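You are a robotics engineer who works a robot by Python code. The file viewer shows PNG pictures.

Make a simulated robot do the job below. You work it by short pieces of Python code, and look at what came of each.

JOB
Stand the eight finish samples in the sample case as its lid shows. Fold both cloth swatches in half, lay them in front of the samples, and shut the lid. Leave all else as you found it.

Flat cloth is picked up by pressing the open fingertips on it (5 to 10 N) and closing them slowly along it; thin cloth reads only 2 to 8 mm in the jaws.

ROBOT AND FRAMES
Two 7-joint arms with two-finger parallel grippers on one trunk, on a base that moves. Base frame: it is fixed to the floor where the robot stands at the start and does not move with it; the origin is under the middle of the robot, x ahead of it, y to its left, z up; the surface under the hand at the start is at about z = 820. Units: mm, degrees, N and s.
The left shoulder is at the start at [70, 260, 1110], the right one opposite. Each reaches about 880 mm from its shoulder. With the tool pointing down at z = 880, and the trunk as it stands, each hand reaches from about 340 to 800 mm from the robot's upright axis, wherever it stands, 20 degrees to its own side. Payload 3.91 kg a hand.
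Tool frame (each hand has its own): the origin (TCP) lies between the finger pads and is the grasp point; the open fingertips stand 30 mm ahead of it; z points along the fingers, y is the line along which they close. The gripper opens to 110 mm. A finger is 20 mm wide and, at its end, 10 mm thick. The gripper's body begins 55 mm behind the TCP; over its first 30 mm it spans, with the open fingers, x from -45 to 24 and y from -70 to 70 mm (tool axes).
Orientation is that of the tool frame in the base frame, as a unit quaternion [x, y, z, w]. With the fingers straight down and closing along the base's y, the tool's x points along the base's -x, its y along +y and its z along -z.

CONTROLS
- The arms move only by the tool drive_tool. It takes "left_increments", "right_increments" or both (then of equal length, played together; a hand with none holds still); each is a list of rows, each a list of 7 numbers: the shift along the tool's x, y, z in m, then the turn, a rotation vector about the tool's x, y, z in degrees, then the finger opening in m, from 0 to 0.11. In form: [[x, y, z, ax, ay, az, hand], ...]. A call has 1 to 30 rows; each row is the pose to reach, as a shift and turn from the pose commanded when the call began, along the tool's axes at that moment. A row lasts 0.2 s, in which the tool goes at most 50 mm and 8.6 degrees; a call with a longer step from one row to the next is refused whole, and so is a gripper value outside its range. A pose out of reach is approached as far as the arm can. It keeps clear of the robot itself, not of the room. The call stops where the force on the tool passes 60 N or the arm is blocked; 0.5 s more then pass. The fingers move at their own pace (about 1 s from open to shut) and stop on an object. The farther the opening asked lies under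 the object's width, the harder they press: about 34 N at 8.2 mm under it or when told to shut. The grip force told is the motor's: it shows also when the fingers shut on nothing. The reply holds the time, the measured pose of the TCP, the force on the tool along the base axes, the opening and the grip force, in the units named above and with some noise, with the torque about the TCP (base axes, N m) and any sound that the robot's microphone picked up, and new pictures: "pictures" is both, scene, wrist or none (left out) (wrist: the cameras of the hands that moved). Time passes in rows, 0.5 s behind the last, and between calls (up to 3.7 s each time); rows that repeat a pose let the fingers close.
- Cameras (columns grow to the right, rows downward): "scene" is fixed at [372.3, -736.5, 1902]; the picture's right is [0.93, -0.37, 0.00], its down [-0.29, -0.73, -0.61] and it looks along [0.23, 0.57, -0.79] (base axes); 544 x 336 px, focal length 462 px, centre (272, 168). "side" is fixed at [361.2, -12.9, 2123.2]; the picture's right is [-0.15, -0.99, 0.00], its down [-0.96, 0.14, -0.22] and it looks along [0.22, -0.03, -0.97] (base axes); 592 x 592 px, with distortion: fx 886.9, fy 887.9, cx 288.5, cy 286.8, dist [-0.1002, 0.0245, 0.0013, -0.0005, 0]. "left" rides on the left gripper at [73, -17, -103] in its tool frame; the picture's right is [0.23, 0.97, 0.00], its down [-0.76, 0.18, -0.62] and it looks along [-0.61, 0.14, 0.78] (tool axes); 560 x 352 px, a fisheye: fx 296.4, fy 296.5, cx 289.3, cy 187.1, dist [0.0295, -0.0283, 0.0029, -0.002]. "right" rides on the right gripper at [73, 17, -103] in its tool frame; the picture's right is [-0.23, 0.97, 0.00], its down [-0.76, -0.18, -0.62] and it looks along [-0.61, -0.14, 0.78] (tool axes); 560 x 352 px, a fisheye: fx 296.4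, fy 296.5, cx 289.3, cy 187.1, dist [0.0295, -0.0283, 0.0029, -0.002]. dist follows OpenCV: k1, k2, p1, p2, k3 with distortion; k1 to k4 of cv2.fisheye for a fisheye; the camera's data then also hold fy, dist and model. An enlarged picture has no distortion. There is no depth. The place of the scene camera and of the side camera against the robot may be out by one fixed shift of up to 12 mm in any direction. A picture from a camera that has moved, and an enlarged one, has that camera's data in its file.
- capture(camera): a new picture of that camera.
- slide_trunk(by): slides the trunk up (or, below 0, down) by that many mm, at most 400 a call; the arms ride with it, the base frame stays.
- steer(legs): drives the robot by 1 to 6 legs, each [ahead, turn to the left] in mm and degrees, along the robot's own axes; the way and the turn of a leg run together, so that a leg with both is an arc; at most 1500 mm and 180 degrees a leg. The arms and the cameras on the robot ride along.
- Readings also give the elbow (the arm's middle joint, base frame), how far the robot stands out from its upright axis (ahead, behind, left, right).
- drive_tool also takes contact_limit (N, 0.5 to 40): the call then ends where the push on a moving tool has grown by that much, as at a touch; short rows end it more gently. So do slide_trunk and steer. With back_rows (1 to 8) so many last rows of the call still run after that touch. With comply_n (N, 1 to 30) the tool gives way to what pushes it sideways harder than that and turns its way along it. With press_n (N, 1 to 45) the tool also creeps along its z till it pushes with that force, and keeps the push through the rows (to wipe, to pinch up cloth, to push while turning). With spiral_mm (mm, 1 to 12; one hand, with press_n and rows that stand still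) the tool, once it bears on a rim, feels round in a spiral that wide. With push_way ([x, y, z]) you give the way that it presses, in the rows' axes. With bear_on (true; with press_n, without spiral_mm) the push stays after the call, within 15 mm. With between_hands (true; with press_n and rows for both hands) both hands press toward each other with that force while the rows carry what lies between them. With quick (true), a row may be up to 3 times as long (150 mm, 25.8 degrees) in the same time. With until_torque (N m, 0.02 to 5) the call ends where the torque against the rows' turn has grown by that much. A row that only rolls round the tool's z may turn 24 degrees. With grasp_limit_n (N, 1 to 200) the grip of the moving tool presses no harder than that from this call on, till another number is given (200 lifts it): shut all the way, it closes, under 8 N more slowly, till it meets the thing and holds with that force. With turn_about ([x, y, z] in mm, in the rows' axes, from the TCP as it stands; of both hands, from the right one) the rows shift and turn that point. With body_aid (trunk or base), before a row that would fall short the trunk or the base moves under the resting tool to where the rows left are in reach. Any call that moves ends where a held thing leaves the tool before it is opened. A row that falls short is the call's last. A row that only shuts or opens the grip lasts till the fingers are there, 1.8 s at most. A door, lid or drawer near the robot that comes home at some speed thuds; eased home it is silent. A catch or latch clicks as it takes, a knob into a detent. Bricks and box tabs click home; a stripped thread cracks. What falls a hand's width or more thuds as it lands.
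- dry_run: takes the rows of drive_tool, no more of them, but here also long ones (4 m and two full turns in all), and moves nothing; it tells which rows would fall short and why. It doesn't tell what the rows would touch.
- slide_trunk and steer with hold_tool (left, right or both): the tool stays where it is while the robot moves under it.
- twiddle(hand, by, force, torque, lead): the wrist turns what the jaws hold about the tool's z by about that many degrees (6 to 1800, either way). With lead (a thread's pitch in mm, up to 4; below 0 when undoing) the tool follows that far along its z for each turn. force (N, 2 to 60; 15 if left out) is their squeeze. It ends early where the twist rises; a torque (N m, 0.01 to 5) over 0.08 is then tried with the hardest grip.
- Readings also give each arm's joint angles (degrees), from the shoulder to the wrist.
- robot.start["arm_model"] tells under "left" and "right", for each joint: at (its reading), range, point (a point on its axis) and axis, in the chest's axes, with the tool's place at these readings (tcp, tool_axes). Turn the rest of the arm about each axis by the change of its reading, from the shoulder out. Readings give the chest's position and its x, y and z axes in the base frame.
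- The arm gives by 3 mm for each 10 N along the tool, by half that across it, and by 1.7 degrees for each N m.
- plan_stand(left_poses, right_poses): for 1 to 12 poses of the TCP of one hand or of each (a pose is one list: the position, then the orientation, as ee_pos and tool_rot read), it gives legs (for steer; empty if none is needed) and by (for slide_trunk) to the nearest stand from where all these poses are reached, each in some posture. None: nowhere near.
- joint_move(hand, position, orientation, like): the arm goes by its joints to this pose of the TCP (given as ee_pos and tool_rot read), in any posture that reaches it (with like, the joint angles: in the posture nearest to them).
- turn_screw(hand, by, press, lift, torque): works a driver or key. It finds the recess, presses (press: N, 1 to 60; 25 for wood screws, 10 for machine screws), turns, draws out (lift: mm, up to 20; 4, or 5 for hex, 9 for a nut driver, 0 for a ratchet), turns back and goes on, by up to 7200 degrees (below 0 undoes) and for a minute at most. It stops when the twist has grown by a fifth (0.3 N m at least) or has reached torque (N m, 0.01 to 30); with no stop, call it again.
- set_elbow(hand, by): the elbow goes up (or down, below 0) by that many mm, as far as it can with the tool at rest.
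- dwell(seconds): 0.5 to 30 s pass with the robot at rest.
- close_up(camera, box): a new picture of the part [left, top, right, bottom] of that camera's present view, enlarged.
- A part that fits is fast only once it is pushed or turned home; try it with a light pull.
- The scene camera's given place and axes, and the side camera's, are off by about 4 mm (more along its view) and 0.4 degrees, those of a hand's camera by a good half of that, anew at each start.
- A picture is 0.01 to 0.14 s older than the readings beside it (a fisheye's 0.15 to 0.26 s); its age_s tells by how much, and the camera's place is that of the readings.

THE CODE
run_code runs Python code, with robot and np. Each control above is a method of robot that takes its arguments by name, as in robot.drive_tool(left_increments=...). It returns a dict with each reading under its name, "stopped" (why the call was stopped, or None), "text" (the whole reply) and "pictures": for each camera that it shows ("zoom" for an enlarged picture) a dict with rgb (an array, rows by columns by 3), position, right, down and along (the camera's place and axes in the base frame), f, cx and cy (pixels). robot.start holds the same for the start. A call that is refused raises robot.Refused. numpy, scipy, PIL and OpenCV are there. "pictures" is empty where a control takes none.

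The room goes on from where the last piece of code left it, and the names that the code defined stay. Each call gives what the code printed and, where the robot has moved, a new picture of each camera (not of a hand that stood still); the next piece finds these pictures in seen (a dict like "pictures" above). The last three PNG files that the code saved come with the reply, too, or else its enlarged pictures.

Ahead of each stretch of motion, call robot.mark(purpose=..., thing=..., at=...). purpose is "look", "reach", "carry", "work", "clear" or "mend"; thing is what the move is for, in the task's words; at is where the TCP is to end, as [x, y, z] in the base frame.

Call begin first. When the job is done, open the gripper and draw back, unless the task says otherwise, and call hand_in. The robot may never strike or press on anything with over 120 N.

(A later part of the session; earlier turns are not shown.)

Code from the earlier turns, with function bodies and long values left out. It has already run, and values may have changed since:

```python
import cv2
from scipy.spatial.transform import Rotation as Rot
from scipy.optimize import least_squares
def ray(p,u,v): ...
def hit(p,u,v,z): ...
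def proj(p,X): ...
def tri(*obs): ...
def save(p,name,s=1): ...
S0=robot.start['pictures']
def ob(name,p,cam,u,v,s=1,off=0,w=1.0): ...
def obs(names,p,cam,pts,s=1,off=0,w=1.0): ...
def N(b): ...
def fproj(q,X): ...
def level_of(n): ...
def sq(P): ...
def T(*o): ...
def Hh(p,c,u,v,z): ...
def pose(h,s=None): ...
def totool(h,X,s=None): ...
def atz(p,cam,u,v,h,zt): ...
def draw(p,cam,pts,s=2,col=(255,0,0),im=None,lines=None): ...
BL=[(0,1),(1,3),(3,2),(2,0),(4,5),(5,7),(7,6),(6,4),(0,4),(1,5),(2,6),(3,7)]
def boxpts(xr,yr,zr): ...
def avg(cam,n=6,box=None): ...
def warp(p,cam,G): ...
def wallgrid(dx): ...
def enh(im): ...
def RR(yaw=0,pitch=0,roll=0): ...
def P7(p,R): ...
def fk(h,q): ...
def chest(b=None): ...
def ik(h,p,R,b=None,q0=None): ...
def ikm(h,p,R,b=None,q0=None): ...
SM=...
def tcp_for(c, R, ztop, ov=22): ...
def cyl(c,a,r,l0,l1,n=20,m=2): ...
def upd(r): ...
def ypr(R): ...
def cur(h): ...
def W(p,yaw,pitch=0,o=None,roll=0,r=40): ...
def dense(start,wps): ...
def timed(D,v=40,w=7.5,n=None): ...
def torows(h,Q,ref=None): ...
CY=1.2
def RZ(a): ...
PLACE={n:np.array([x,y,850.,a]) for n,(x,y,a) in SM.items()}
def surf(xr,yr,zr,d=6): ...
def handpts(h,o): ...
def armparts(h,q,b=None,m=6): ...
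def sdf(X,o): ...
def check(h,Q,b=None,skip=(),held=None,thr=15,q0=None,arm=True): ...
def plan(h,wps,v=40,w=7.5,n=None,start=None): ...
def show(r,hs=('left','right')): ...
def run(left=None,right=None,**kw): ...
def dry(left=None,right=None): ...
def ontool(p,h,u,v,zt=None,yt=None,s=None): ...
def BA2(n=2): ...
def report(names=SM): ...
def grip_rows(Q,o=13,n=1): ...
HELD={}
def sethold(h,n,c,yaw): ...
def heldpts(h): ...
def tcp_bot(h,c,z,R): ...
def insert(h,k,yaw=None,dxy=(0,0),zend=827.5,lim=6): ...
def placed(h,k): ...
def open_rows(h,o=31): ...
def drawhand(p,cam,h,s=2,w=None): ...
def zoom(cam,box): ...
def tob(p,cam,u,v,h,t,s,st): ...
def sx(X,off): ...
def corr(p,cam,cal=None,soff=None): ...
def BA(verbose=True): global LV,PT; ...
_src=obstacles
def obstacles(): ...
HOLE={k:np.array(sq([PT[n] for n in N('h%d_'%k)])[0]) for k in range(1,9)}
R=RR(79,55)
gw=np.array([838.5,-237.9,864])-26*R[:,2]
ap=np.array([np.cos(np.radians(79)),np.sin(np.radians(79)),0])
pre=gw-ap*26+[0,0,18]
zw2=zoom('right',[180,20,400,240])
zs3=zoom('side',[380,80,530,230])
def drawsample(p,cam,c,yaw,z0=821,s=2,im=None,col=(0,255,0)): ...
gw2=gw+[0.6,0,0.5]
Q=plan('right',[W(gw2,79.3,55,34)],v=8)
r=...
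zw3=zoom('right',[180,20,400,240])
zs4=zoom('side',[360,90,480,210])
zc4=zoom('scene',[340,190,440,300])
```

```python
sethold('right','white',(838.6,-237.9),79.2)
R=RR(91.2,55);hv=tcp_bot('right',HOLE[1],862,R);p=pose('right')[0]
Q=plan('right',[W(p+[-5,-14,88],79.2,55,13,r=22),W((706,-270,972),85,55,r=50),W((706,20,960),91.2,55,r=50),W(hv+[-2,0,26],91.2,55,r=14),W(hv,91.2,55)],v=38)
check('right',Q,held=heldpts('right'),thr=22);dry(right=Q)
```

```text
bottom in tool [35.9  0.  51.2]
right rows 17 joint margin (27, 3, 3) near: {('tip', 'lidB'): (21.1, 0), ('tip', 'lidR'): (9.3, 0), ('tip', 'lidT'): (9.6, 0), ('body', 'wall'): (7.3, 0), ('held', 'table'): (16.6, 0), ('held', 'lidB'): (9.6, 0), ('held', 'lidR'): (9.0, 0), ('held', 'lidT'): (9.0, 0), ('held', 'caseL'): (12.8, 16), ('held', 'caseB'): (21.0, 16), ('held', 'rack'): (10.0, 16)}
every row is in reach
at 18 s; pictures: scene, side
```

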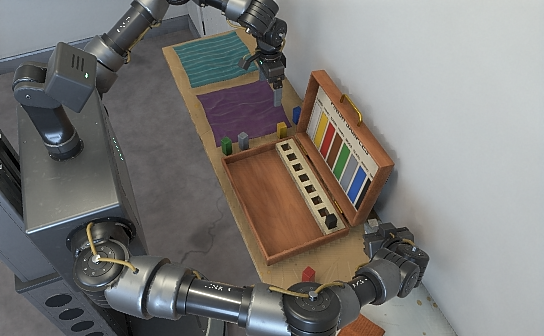

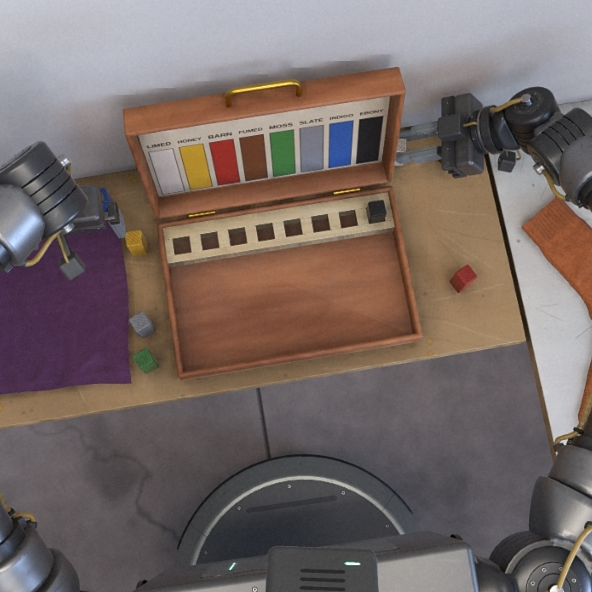

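```python
robot.mark(purpose='carry',thing='limed finish sample',at=[float(v) for v in tcp_bot('right',HOLE[1],830,R)])
r=run(right=Q)
def drawheld(p,cam,h,s=2,im=None):
    P,R=pose(h);H=HELD[h];return draw(p,cam,(boxpts((-11.3,11.3),(-11.3,11.3),(0,57))@H['A'].T+H['b'])@R.T+P,s,(0,255,0),im,BL)
def drawhole(p,cam,k,s=2,im=None):
    return draw(p,cam,np.array([PT[n] for n in N('h%d_'%k)]),s,(255,0,0),im,[(0,1),(1,2),(2,3),(3,0)])
def hovercheck(h,k,box=None):
    global zh,zhs,zhc
    zh=zoom(h,box or ([190,10,390,210]))
    c=proj(corr(S0['side'],'side'),[*HOLE[k],865])[0];zhs=zoom('side',[int(c[0])-50,int(c[1])-50,int(c[0])+50,int(c[1])+50])
    c=proj(corr(S0['scene'],'scene'),[*HOLE[k],875])[0];zhc=zoom('scene',[int(c[0])-45,int(c[1])-28,int(c[0])+45,int(c[1])+28])
    save(drawhole(zh,h,k,2,drawheld(zh,h,h)),'a.png')
    a=drawhole(zhs,'side',k,1.5,drawheld(zhs,'side',h,1.5));b=drawhole(zhc,'scene',k,2,drawheld(zhc,'scene',h,2))
    b=np.vstack([b,np.zeros((a.shape[0]-b.shape[0],b.shape[1],3),np.uint8)]);save(np.hstack([a,b[:,200:900]]),'b.png')
    P,R=pose(h);print('bottom',(P+R@HELD[h]['b']).round(1),'hole',HOLE[k])
hovercheck('right',1)
```

```text
t 21.6 stopped: None
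  right [736.9, 85.5, 921.8] [91.2 55.3 -0.3] F [0.1, 0.7, 0.6] w 22.8 gf 33.7 q [96.8, 13.3, -111.3, 82.8, -15.2, 22.6, 84.9]
  ["right joints allow a turn about the tool's z of: [120.0, -280.0]"]
bottom [736.7 107.1 863.2] hole [736.7 106.7]
at 22 s; pictures: scene, right, side, a.png, b.png
```

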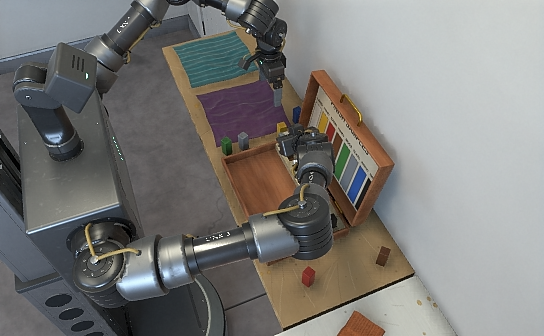

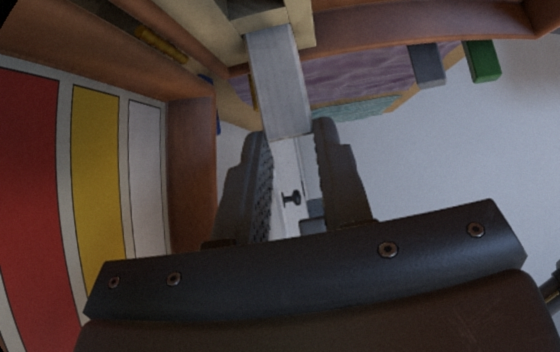

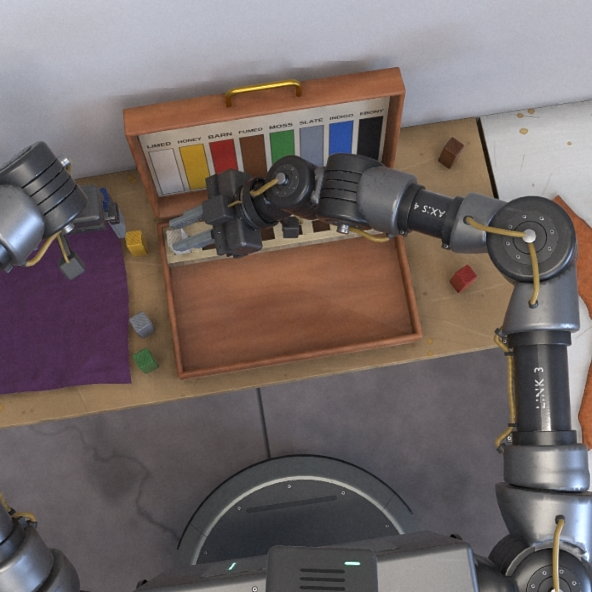

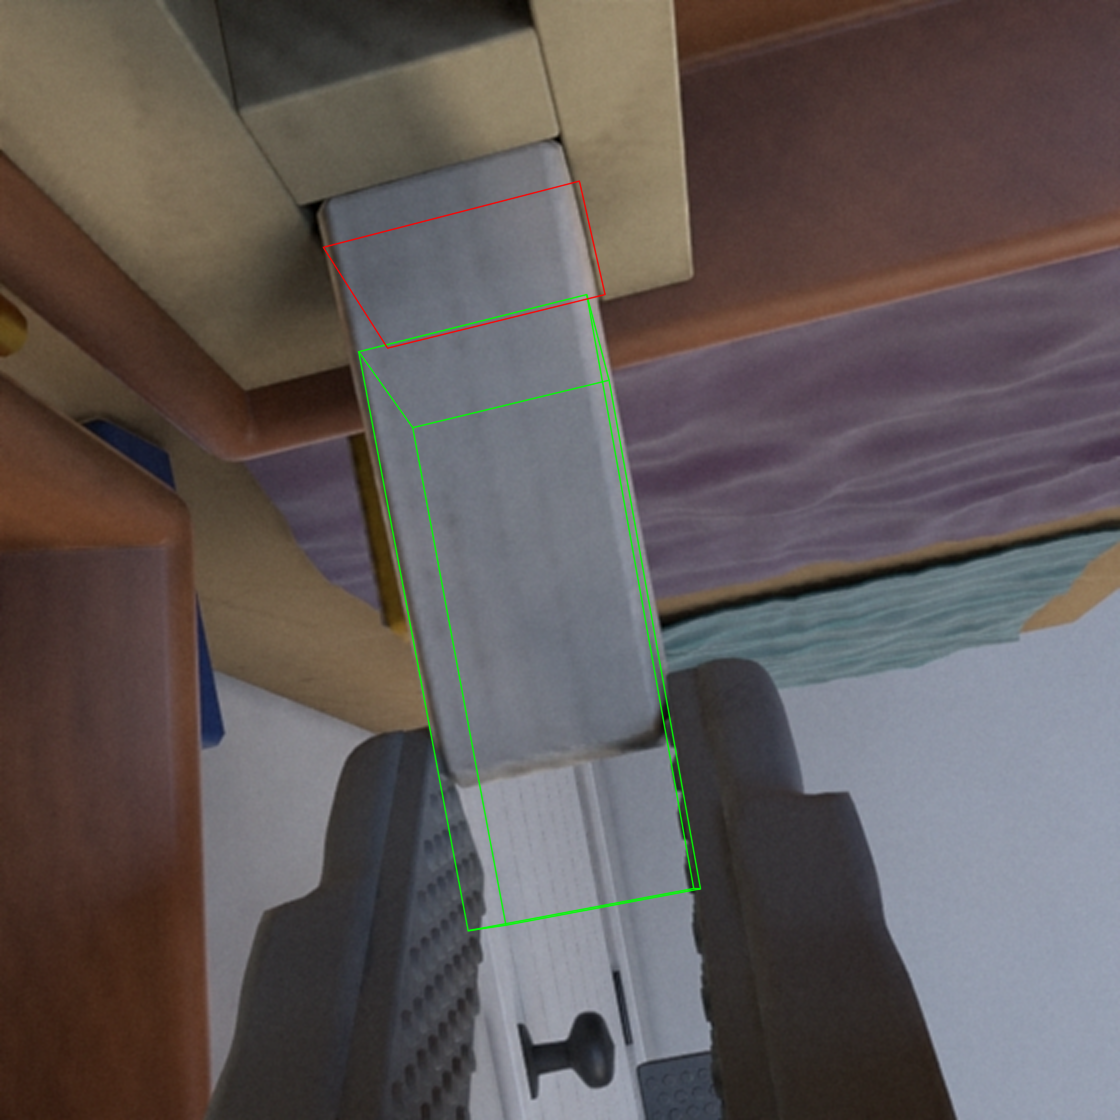

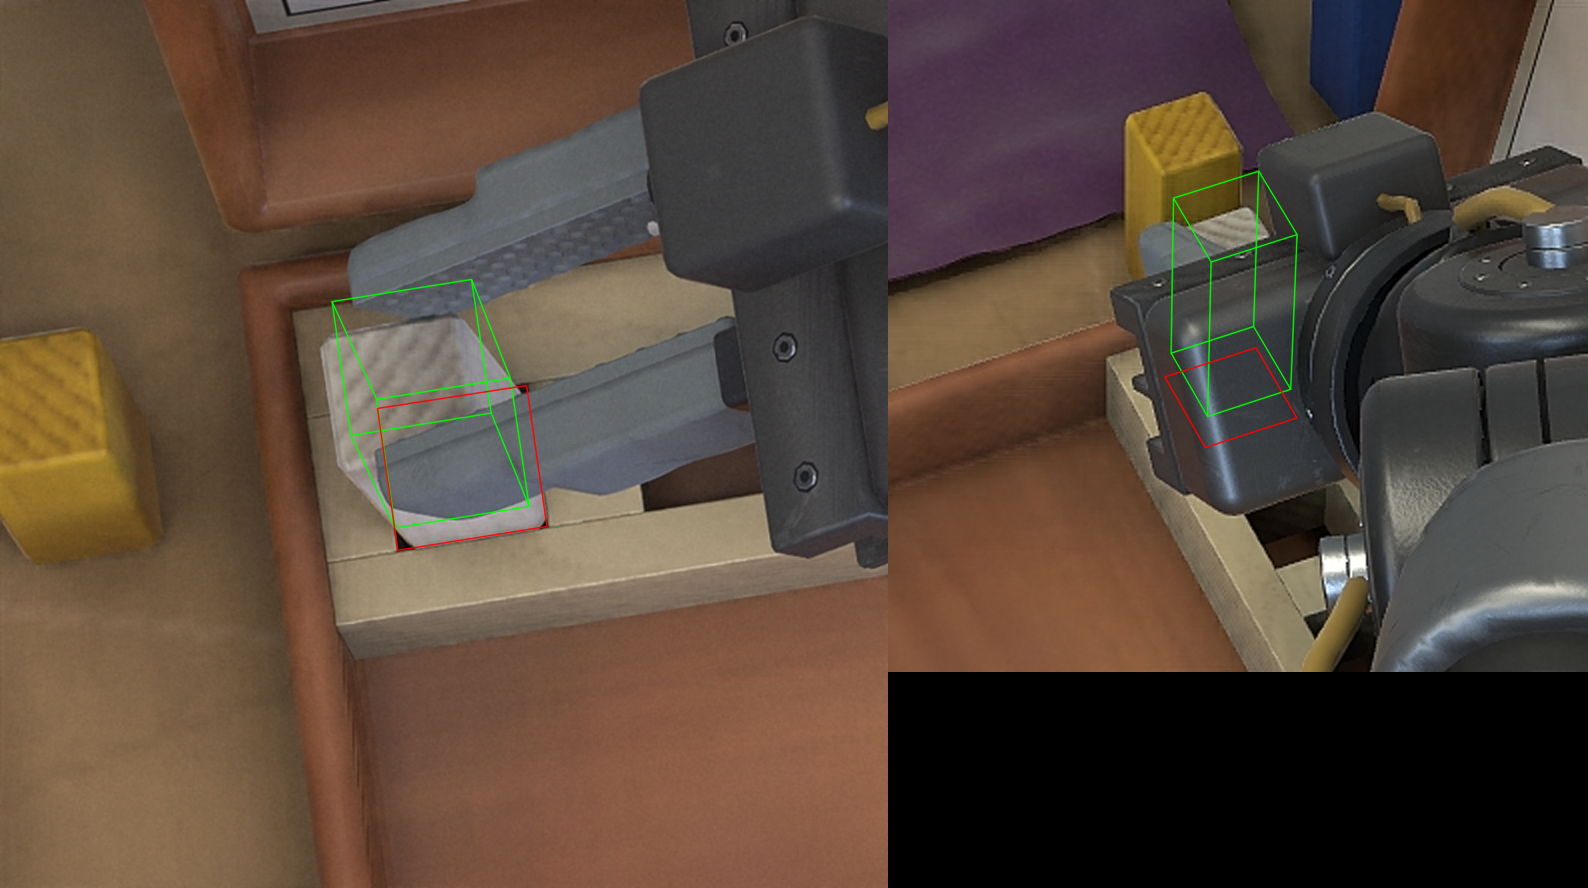

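```python
obs(['h1_1','h1_2','h2_0','h2_3'],zh,'right',[(303,206),(559,137),(241,112),(531,26)],2)
BA();report([])
HOLE={k:np.array(sq([PT[n] for n in N('h%d_'%k)])[0]) for k in range(1,9)}
def fitsample(ob_,x0,L=57,w=11.3,prior=None):
    def M(x): return Rot.from_euler('ZXY',x[3:6],degrees=True).as_matrix()
    def f(x):
        r=[]
        for p,c,(u,v),t in ob_:
            q=corr(p,c);X=x[:3]+M(x)@(np.array(t)*[w,w,L]);r+=list((fproj(q,X)-[u,v])*np.dot(X-q['position'],q['along'])/q['f'])
        if prior: r+=list(prior(x))
        return np.array(r)
    s=least_squares(f,x0);print('bottom',s.x[:3].round(1),'yaw,rx,ry',s.x[3:].round(1),'res',s.fun.round(1));return s.x,M(s.x)
x,Ms=fitsample([(zh,'right',(448/2,787/2),(1,-1,1)),(zh,'right',(668/2,742/2),(-1,-1,1)),(zhs,'side',(318/1.5,335/1.5),(1,1,1)),(zhs,'side',(462/1.5,312/1.5),(1,-1,1)),(zhs,'side',(336/1.5,470/1.5),(-1,1,1)),(zhc,'scene',((1246-688)/2,205/2),(1,1,1)),(zh,'right',(319/2,201/2),(1,-1,0)),(zh,'right',(561/2,139/2),(-1,-1,0))],np.array([737,107,850,1,0,0.]))
print('top',x[:3]+Ms@[0,0,57],'top in tool',totool('right',x[:3]+Ms@[0,0,57]))
pts=boxpts((-11.3,11.3),(-11.3,11.3),(0,57))@Ms.T+x[:3]
save(drawhole(zh,'right',1,2,draw(zh,'right',pts,2,(0,255,0),None,BL)),'a.png');save(np.hstack([cv2.resize(zhs['rgb'],None,fx=1.5,fy=1.5),drawhole(zhs,'side',1,1.5,draw(zhs,'side',pts,1.5,(0,255,0),None,BL))]),'b.png')
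zl5=zoom('left',[90,10,190,110]);save(drawhole(zl5,'left',1,2,draw(zl5,'left',pts,2,(0,255,0),None,BL)),'c.png')
```

```text
cost 86.62543450135348 13 shift [-1.5 10.1  0.6] {'rack': 851.7, 'table': 819.6, 'top': 877.9} {0: array([-0.58,  0.31, -0.1 ]), 1: array([0., 0., 0.])}
side [ 1.45 12.53 -0.25  0.12 -0.05 -0.08]
scene [-5.04 10.46  1.62  0.34 -0.1   0.3 ]
left [-0.59 -3.61  1.5  -0.19  0.21 -0.05]
right [-1.21 -0.19 -0.26 -0.12  0.03 -0.05]
big: [('green2', 'scene', [-2.0, 0.2]), ('black3', 'side', [1.3, -0.1]), ('red1', 'scene', [-0.1, -1.8]), ('s2', 'scene', [0.7, 1.3]), ('white1', 'scene', [0.6, 1.9]), ('black3', 'right', [1.3, -0.2]), ('h1_2', 'scene', [1.3, 0.6]), ('yellow1', 'scene', [-0.9, 2.4]), ('yellow2', 'scene', [1.4, 1.7]), ('h1_2', 'right', [0.6, 1.3]), ('h2_3', 'right', [0.5, 1.3]), ('tool', 0, [0.4, -0.4]), ('tool', 0, [-0.3, 0.4]), ('tool', 0, [-0.2, 0.8]), ('tool', 0, [-0.9, -0.1]), ('tool', 1, [-1.2, -0.9]), ('tool', 1, [-1.3, 0.3])]
{1: [737.8, 105.8], 2: [738.7, 63.9], 3: [739.5, 22.1], 4: [740.3, -19.8], 5: [741.0, -61.8], 6: [742.0, -103.4], 7: [742.9, -145.2], 8: [743.8, -187.3]}
bottom [737.4 107.3 847.9] yaw,rx,ry [ 1.  -3.  -0.8] res [ 0.2  0.1  0.5 -0.2  0.4  0.  -0.8 -0.1  0.5 -0.3  0.5 -0.7  0.6 -0.2 -0.5 -0.4]
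top [736.49561525 110.23669371 904.80032062] top in tool [-0.1 -0.  30. ]
at 22 s; pictures: a.png, b.png, c.png
```

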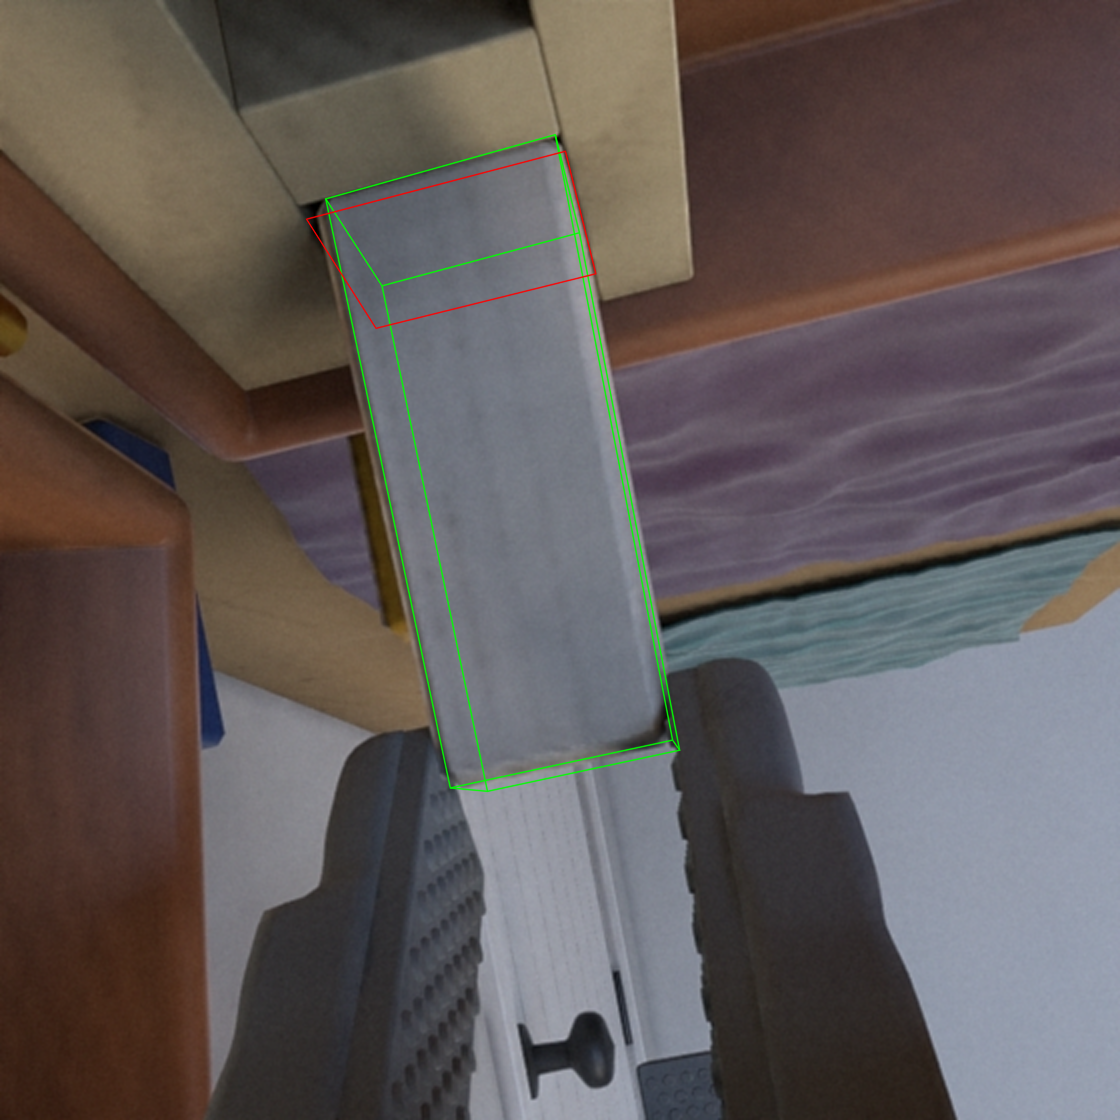

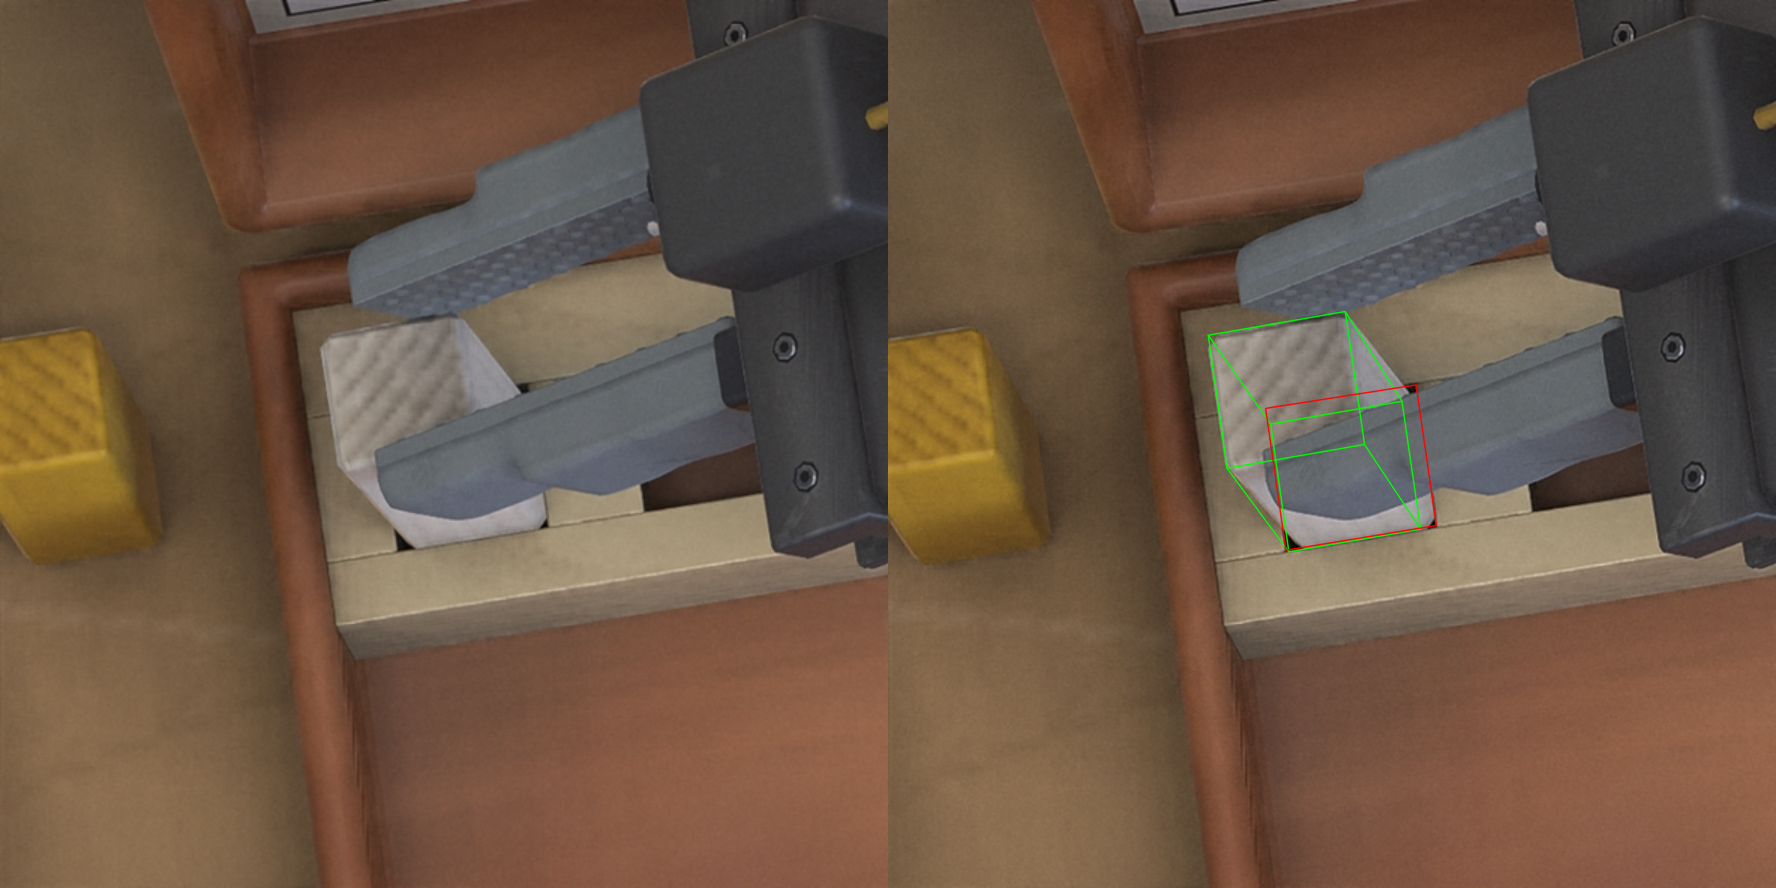

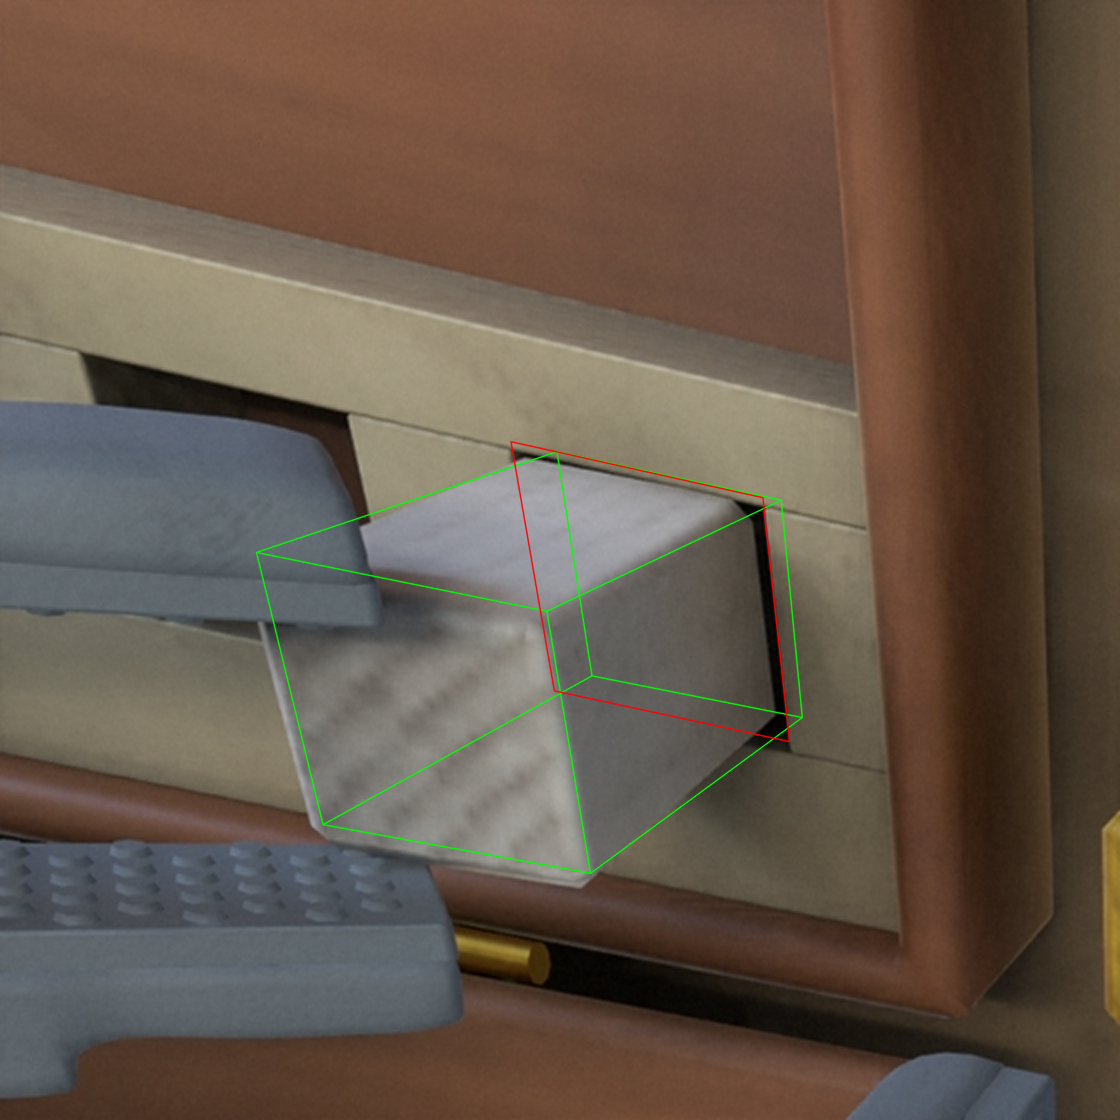

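```python
a=cur('right');Q=[]
for d in[(0.3,-1.5,-3),(0.6,-3,-7),(0.8,-3.8,-11),(0.8,-4,-15),(0.8,-4,-19.5)]:
    q=a.copy();q[:3]+=d;Q.append(q)
r=run(right=Q,contact_limit=5)
zl5=zoom('left',[90,10,190,110]);zh=zoom('right',[190,10,390,210])
save(np.hstack([drawsample(zl5,'left',HOLE[1],CY,830,1.5),drawsample(zh,'right',HOLE[1],CY,830,1.5)]),'a.png')
```

```text
t 23.4 stopped: stopped in row 5 (right hand): the force on the tool changed by as much as was asked; the commanded pose now lies on the row's line, as far along as the tool got
  right [737.3, 81.2, 904.9] [91.3 55.2 -0.1] F [-1.0, 0.4, 1.0] w 22.8 gf 34.3 q [95.2, 13.4, -111.7, 82.1, -15.0, 22.7, 83.4]
  ["right joints allow a turn about the tool's z of: [120.0, -270.0]", "stopped in row 5 (right hand): the force on the tool changed by as much as was asked; the commanded pose now lies on the row's line, as far along as the tool got"]
at 23 s; pictures: scene, right, side, a.png
```

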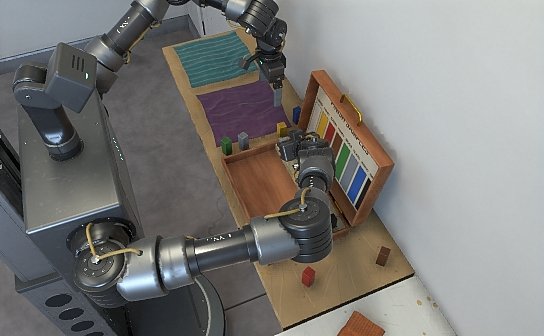

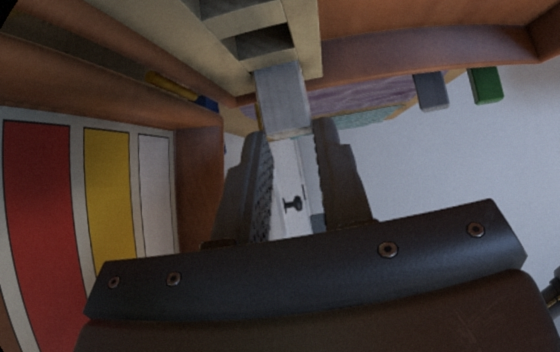

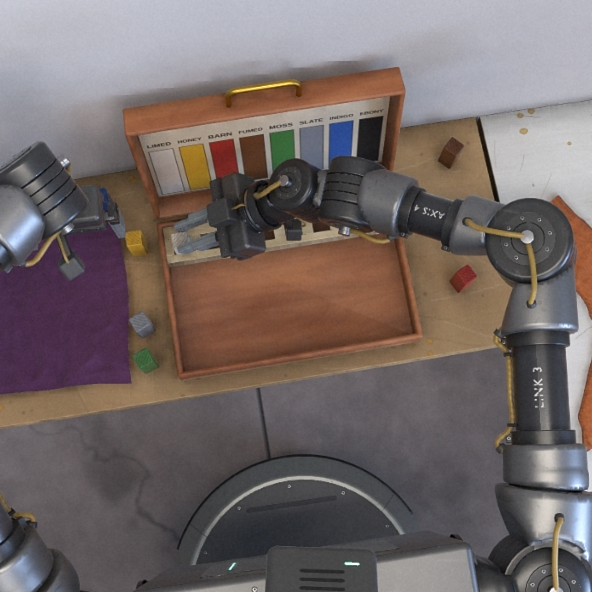

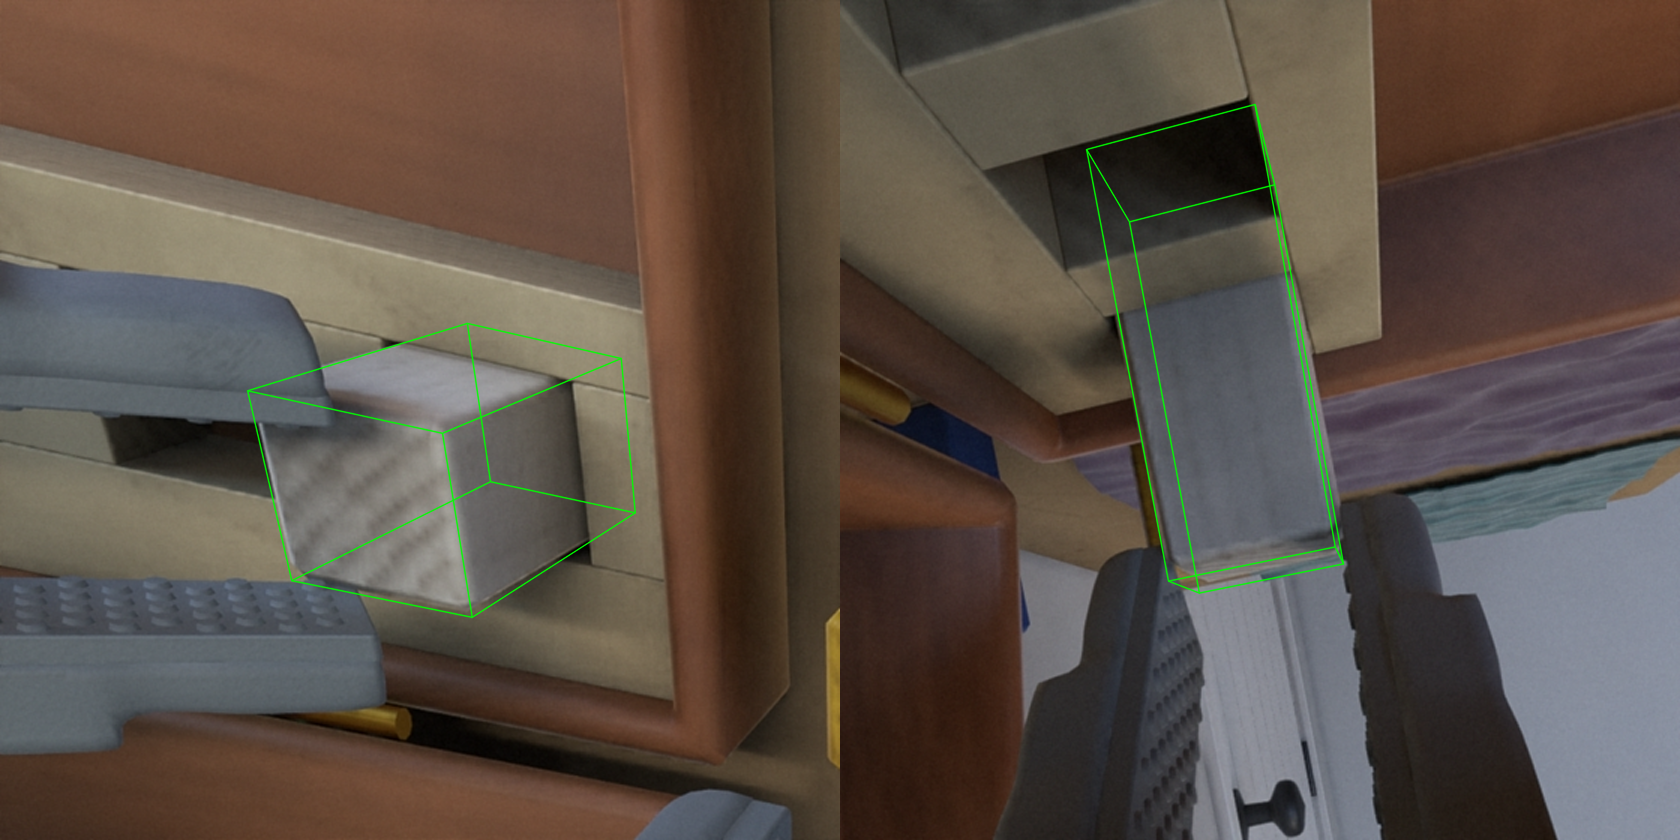

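```python
placed('right',1)
for n in('brown','red','blue','yellow','green','gray'):
    c,a_,_=sq([PT[m] for m in N(n)]);PLACE[n][:2]=c;SM[n]=(c[0],c[1],a_)
print(SM)
ZTOP=877.7;HINGE=np.array([782.3,-40.8,859.])
R=RR(44.5,20);g=tcp_for(SM['brown'][:2],R,ZTOP,25);pre=g+[0,0,36]
a=open_rows('right',34);p=a[:3]
Q=np.vstack([a,plan('right',[W(p+[-6,-25,34],91,52,34,r=25),W((712,-230,958),62,30,36,r=70),W(pre+[-12,-4,18],44.5,20,36,r=25),W(pre,44.5,20,36)],start=a,v=42)])
q=check('right',Q,thr=20);dry(right=Q);check('right',[W(g,44.5,20,36)[0]],q0=q,thr=25)
```

```text
{'green': (np.float64(573.9), np.float64(177.9), np.float64(21.9)), 'gray': (np.float64(627.3), np.float64(176.9), np.float64(24.9)), 'yellow': (np.float64(751.9), np.float64(172.7), np.float64(0.8)), 'blue': (np.float64(823.8), np.float64(217.0), np.float64(8.0)), 'black': (572.9, -251.9, 2), 'red': (np.float64(627.2), np.float64(-300.2), np.float64(26.7)), 'brown': (np.float64(825.1), np.float64(-318.8), np.float64(44.5)), 'white': (np.float64(838.5), np.float64(-237.9), np.float64(-4.4))}
right rows 14 joint margin (25, 3, 8) near: {('tip', 'white'): (4.9, 0), ('finger', 'white'): (19.7, 0), ('tip', 'brown'): (10.1, 13)}
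every row is in reach
right rows 1 joint margin (25, 3, 0) near: {('tip', 'brown'): (6.9, 0), ('finger', 'brown'): (6.9, 0)}
at 23 s; pictures: scene, side
```

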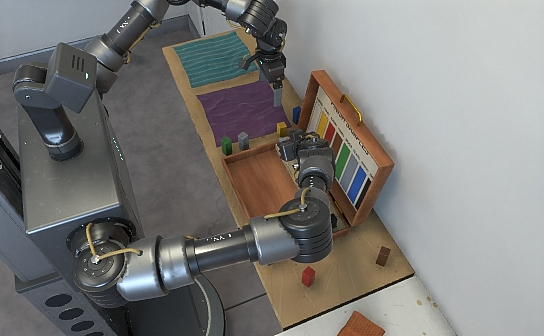

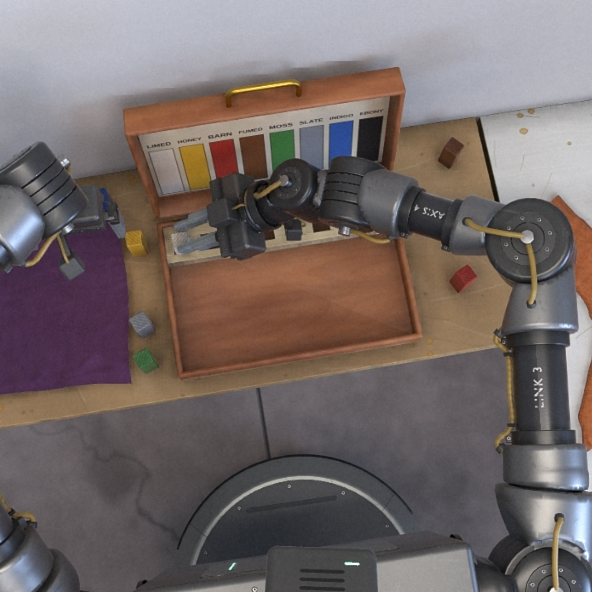

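```python
def release(h,name,d,o=34,dyaw=0):
    a=open_rows(h,o);p=a[:3]+d
    robot.mark(purpose='clear',thing=name,at=[float(v) for v in p])
    return run(**{h:np.vstack([a,plan(h,[W(p,a[3]+dyaw,a[4],o,roll=a[5])],start=a,v=30)])})
def reach_plan(h,via,g,yaw,pit,o=36,v=42):
    Q=plan(h,via+[W(g+[0,0,52],yaw,pit,o,r=22),W(g+[0,0,14],yaw,pit,o)],v=v)
    Q=Q[:-1] if np.linalg.norm(Q[-1,:3]-Q[-2,:3])<6 else Q
    e=[W(g+[0,0,z],yaw,pit,o)[0] for z in(5,0,0)]
    return grip_rows(np.vstack([Q]+e))
release('right','limed finish sample',np.array([-5,-22,36]))
Q=reach_plan('right',[W((712,-230,958),62,30,36,r=70)],g,44.5,20)
check('right',Q[:-1],thr=20);print(Q[-8:].round(1))
robot.mark(purpose='reach',thing='fumed finish sample',at=[float(v) for v in g])
r=run(right=Q)
zg=zoom('right',[190,10,390,210]);save(drawsample(zg,'right',SM['brown'],SM['brown'][2],820.5,2),'a.png')
```

```text
t 25.0 stopped: None
  right [732.0, 59.7, 940.8] [91.3 55.2 -0.1] F [-1.5, -0.1, -0.1] w 33.8 gf 0.1 q [98.7, 17.4, -109.9, 86.8, -17.3, 23.3, 84.9]
  ["right joints allow a turn about the tool's z of: [110.0, -280.0]"]
right rows 16 joint margin (25, 3, 7) near: {('tip', 'brown'): (6.9, 12), ('finger', 'brown'): (6.9, 14)}
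[[ 781.8 -290.4  941.8   50.7   23.5    0.    36. ]
 [ 811.3 -315.9  933.4   45.9   20.8    0.    36. ]
 [ 820.2 -323.6  909.2   44.5   20.     0.    36. ]
 [ 820.2 -323.6  894.9   44.5   20.     0.    36. ]
 [ 820.2 -323.6  885.9   44.5   20.     0.    36. ]
 [ 820.2 -323.6  880.9   44.5   20.     0.    36. ]
 [ 820.2 -323.6  880.9   44.5   20.     0.    36. ]
 [ 820.2 -323.6  880.9   44.5   20.     0.    13. ]]
t 28.7 stopped: None
  right [820.7, -323.5, 882.1] [44.5 19.7 -0.1] F [-0.7, -1.0, 1.3] w 22.8 gf 33.7 q [108.6, 35.4, -125.6, 76.0, -48.5, 20.8, 92.4]
  ["right joints allow a turn about the tool's z of: [90.0, -270.0]"]
at 29 s; pictures: scene, right, side, a.png
```

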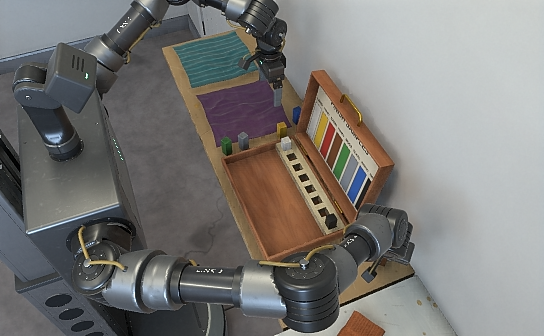

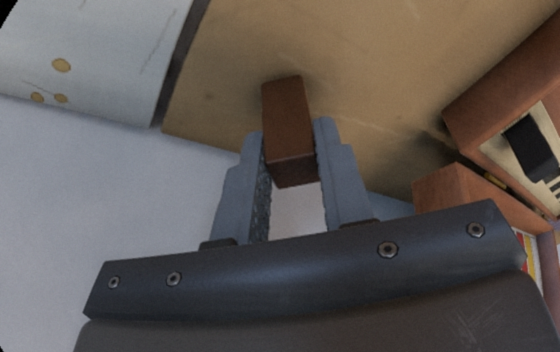

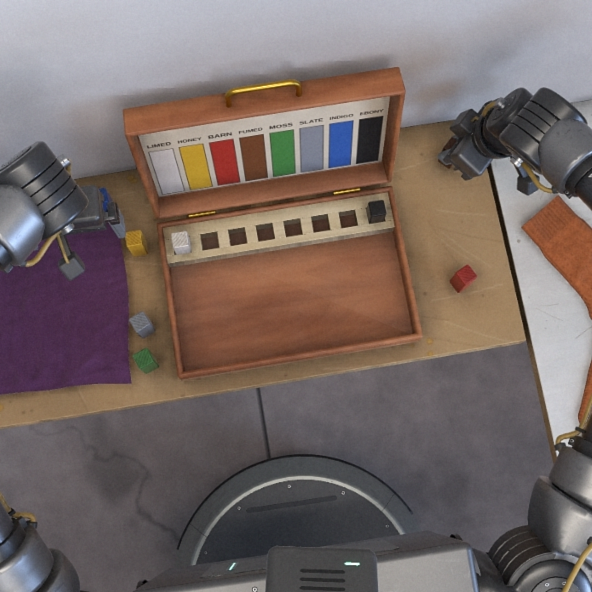

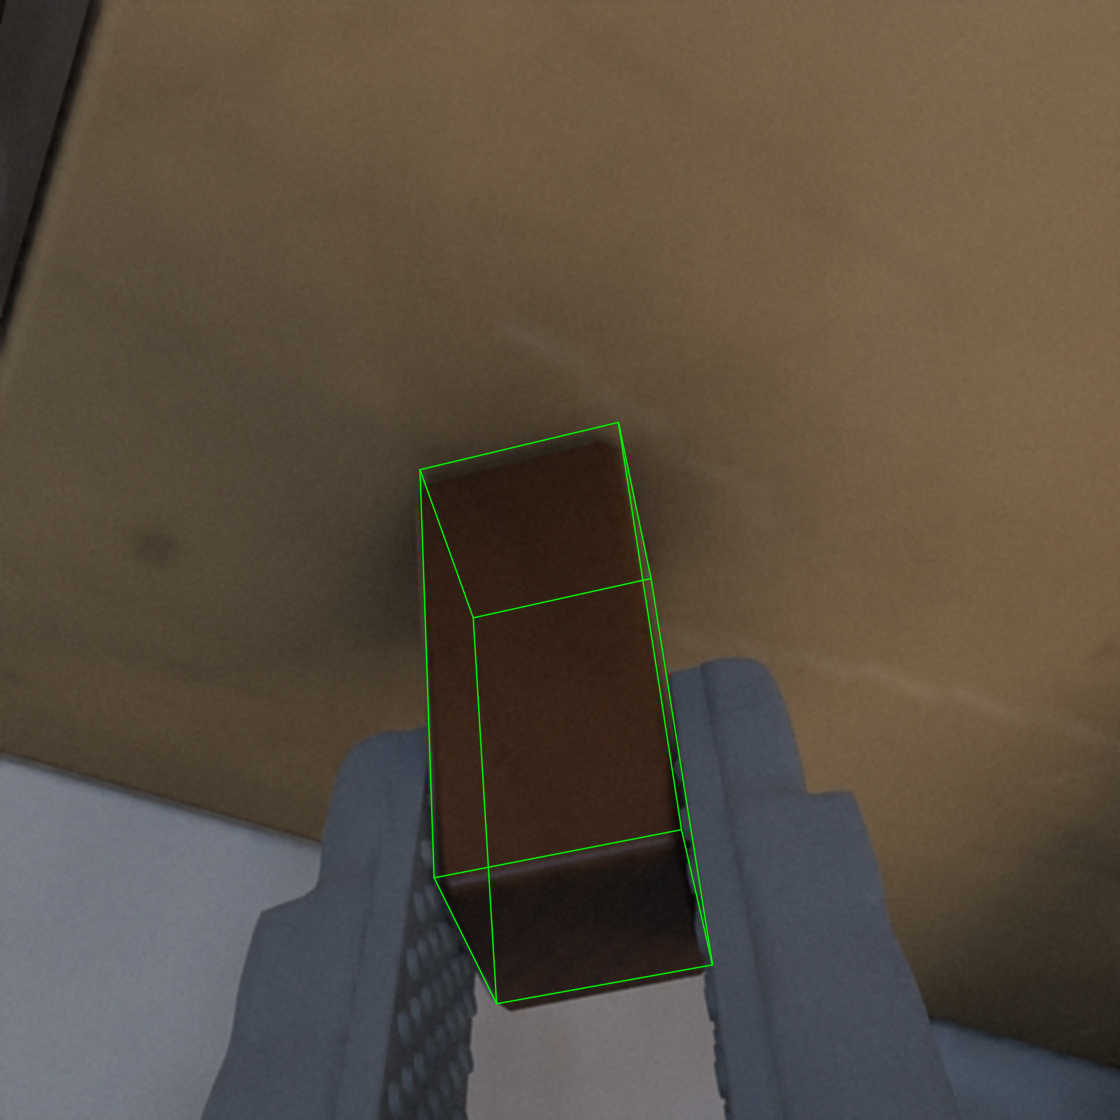

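```python
sethold('right','brown',np.array(SM['brown'][:2])+[0.5,0.5],44.5)
R=RR(91.2,19.8);hv=tcp_bot('right',HOLE[4],860,R);p=pose('right')[0]
Q=plan('right',[W(p+[-8,0,75],46,19.8,13,r=25),W((706,-270,968),70,19.8,r=60),W((706,-100,960),91.2,19.8,r=60),W(hv+[-2,0,26],91.2,19.8,r=14),W(hv,91.2,19.8)],v=40)
check('right',Q,held=heldpts('right'),thr=22);dry(right=Q)
robot.mark(purpose='carry',thing='fumed finish sample',at=[float(v) for v in tcp_bot('right',HOLE[4],830,R)])
r=run(right=Q)
hovercheck('right',4)
```

```text
bottom in tool [13.9  0.4 59.9]
right rows 13 joint margin (25, 3, 0) near: {('held', 'table'): (18.0, 0), ('held', 'black'): (21.0, 6), ('held', 'caseB'): (20.5, 12), ('held', 'rack'): (8.0, 12)}
every row is in reach
t 31.7 stopped: None
  right [740.6, -27.5, 921.1] [91.3 19.9  0.1] F [-0.5, 0.1, 0.1] w 22.8 gf 34.2 q [111.5, 9.3, -118.7, 82.3, -46.3, 29.3, 80.8]
  ["right joints allow a turn about the tool's z of: [110.0, -270.0]"]
bottom [739.9 -20.2 860. ] hole [740.3 -19.8]
at 32 s; pictures: scene, right, side, a.png, b.png
```

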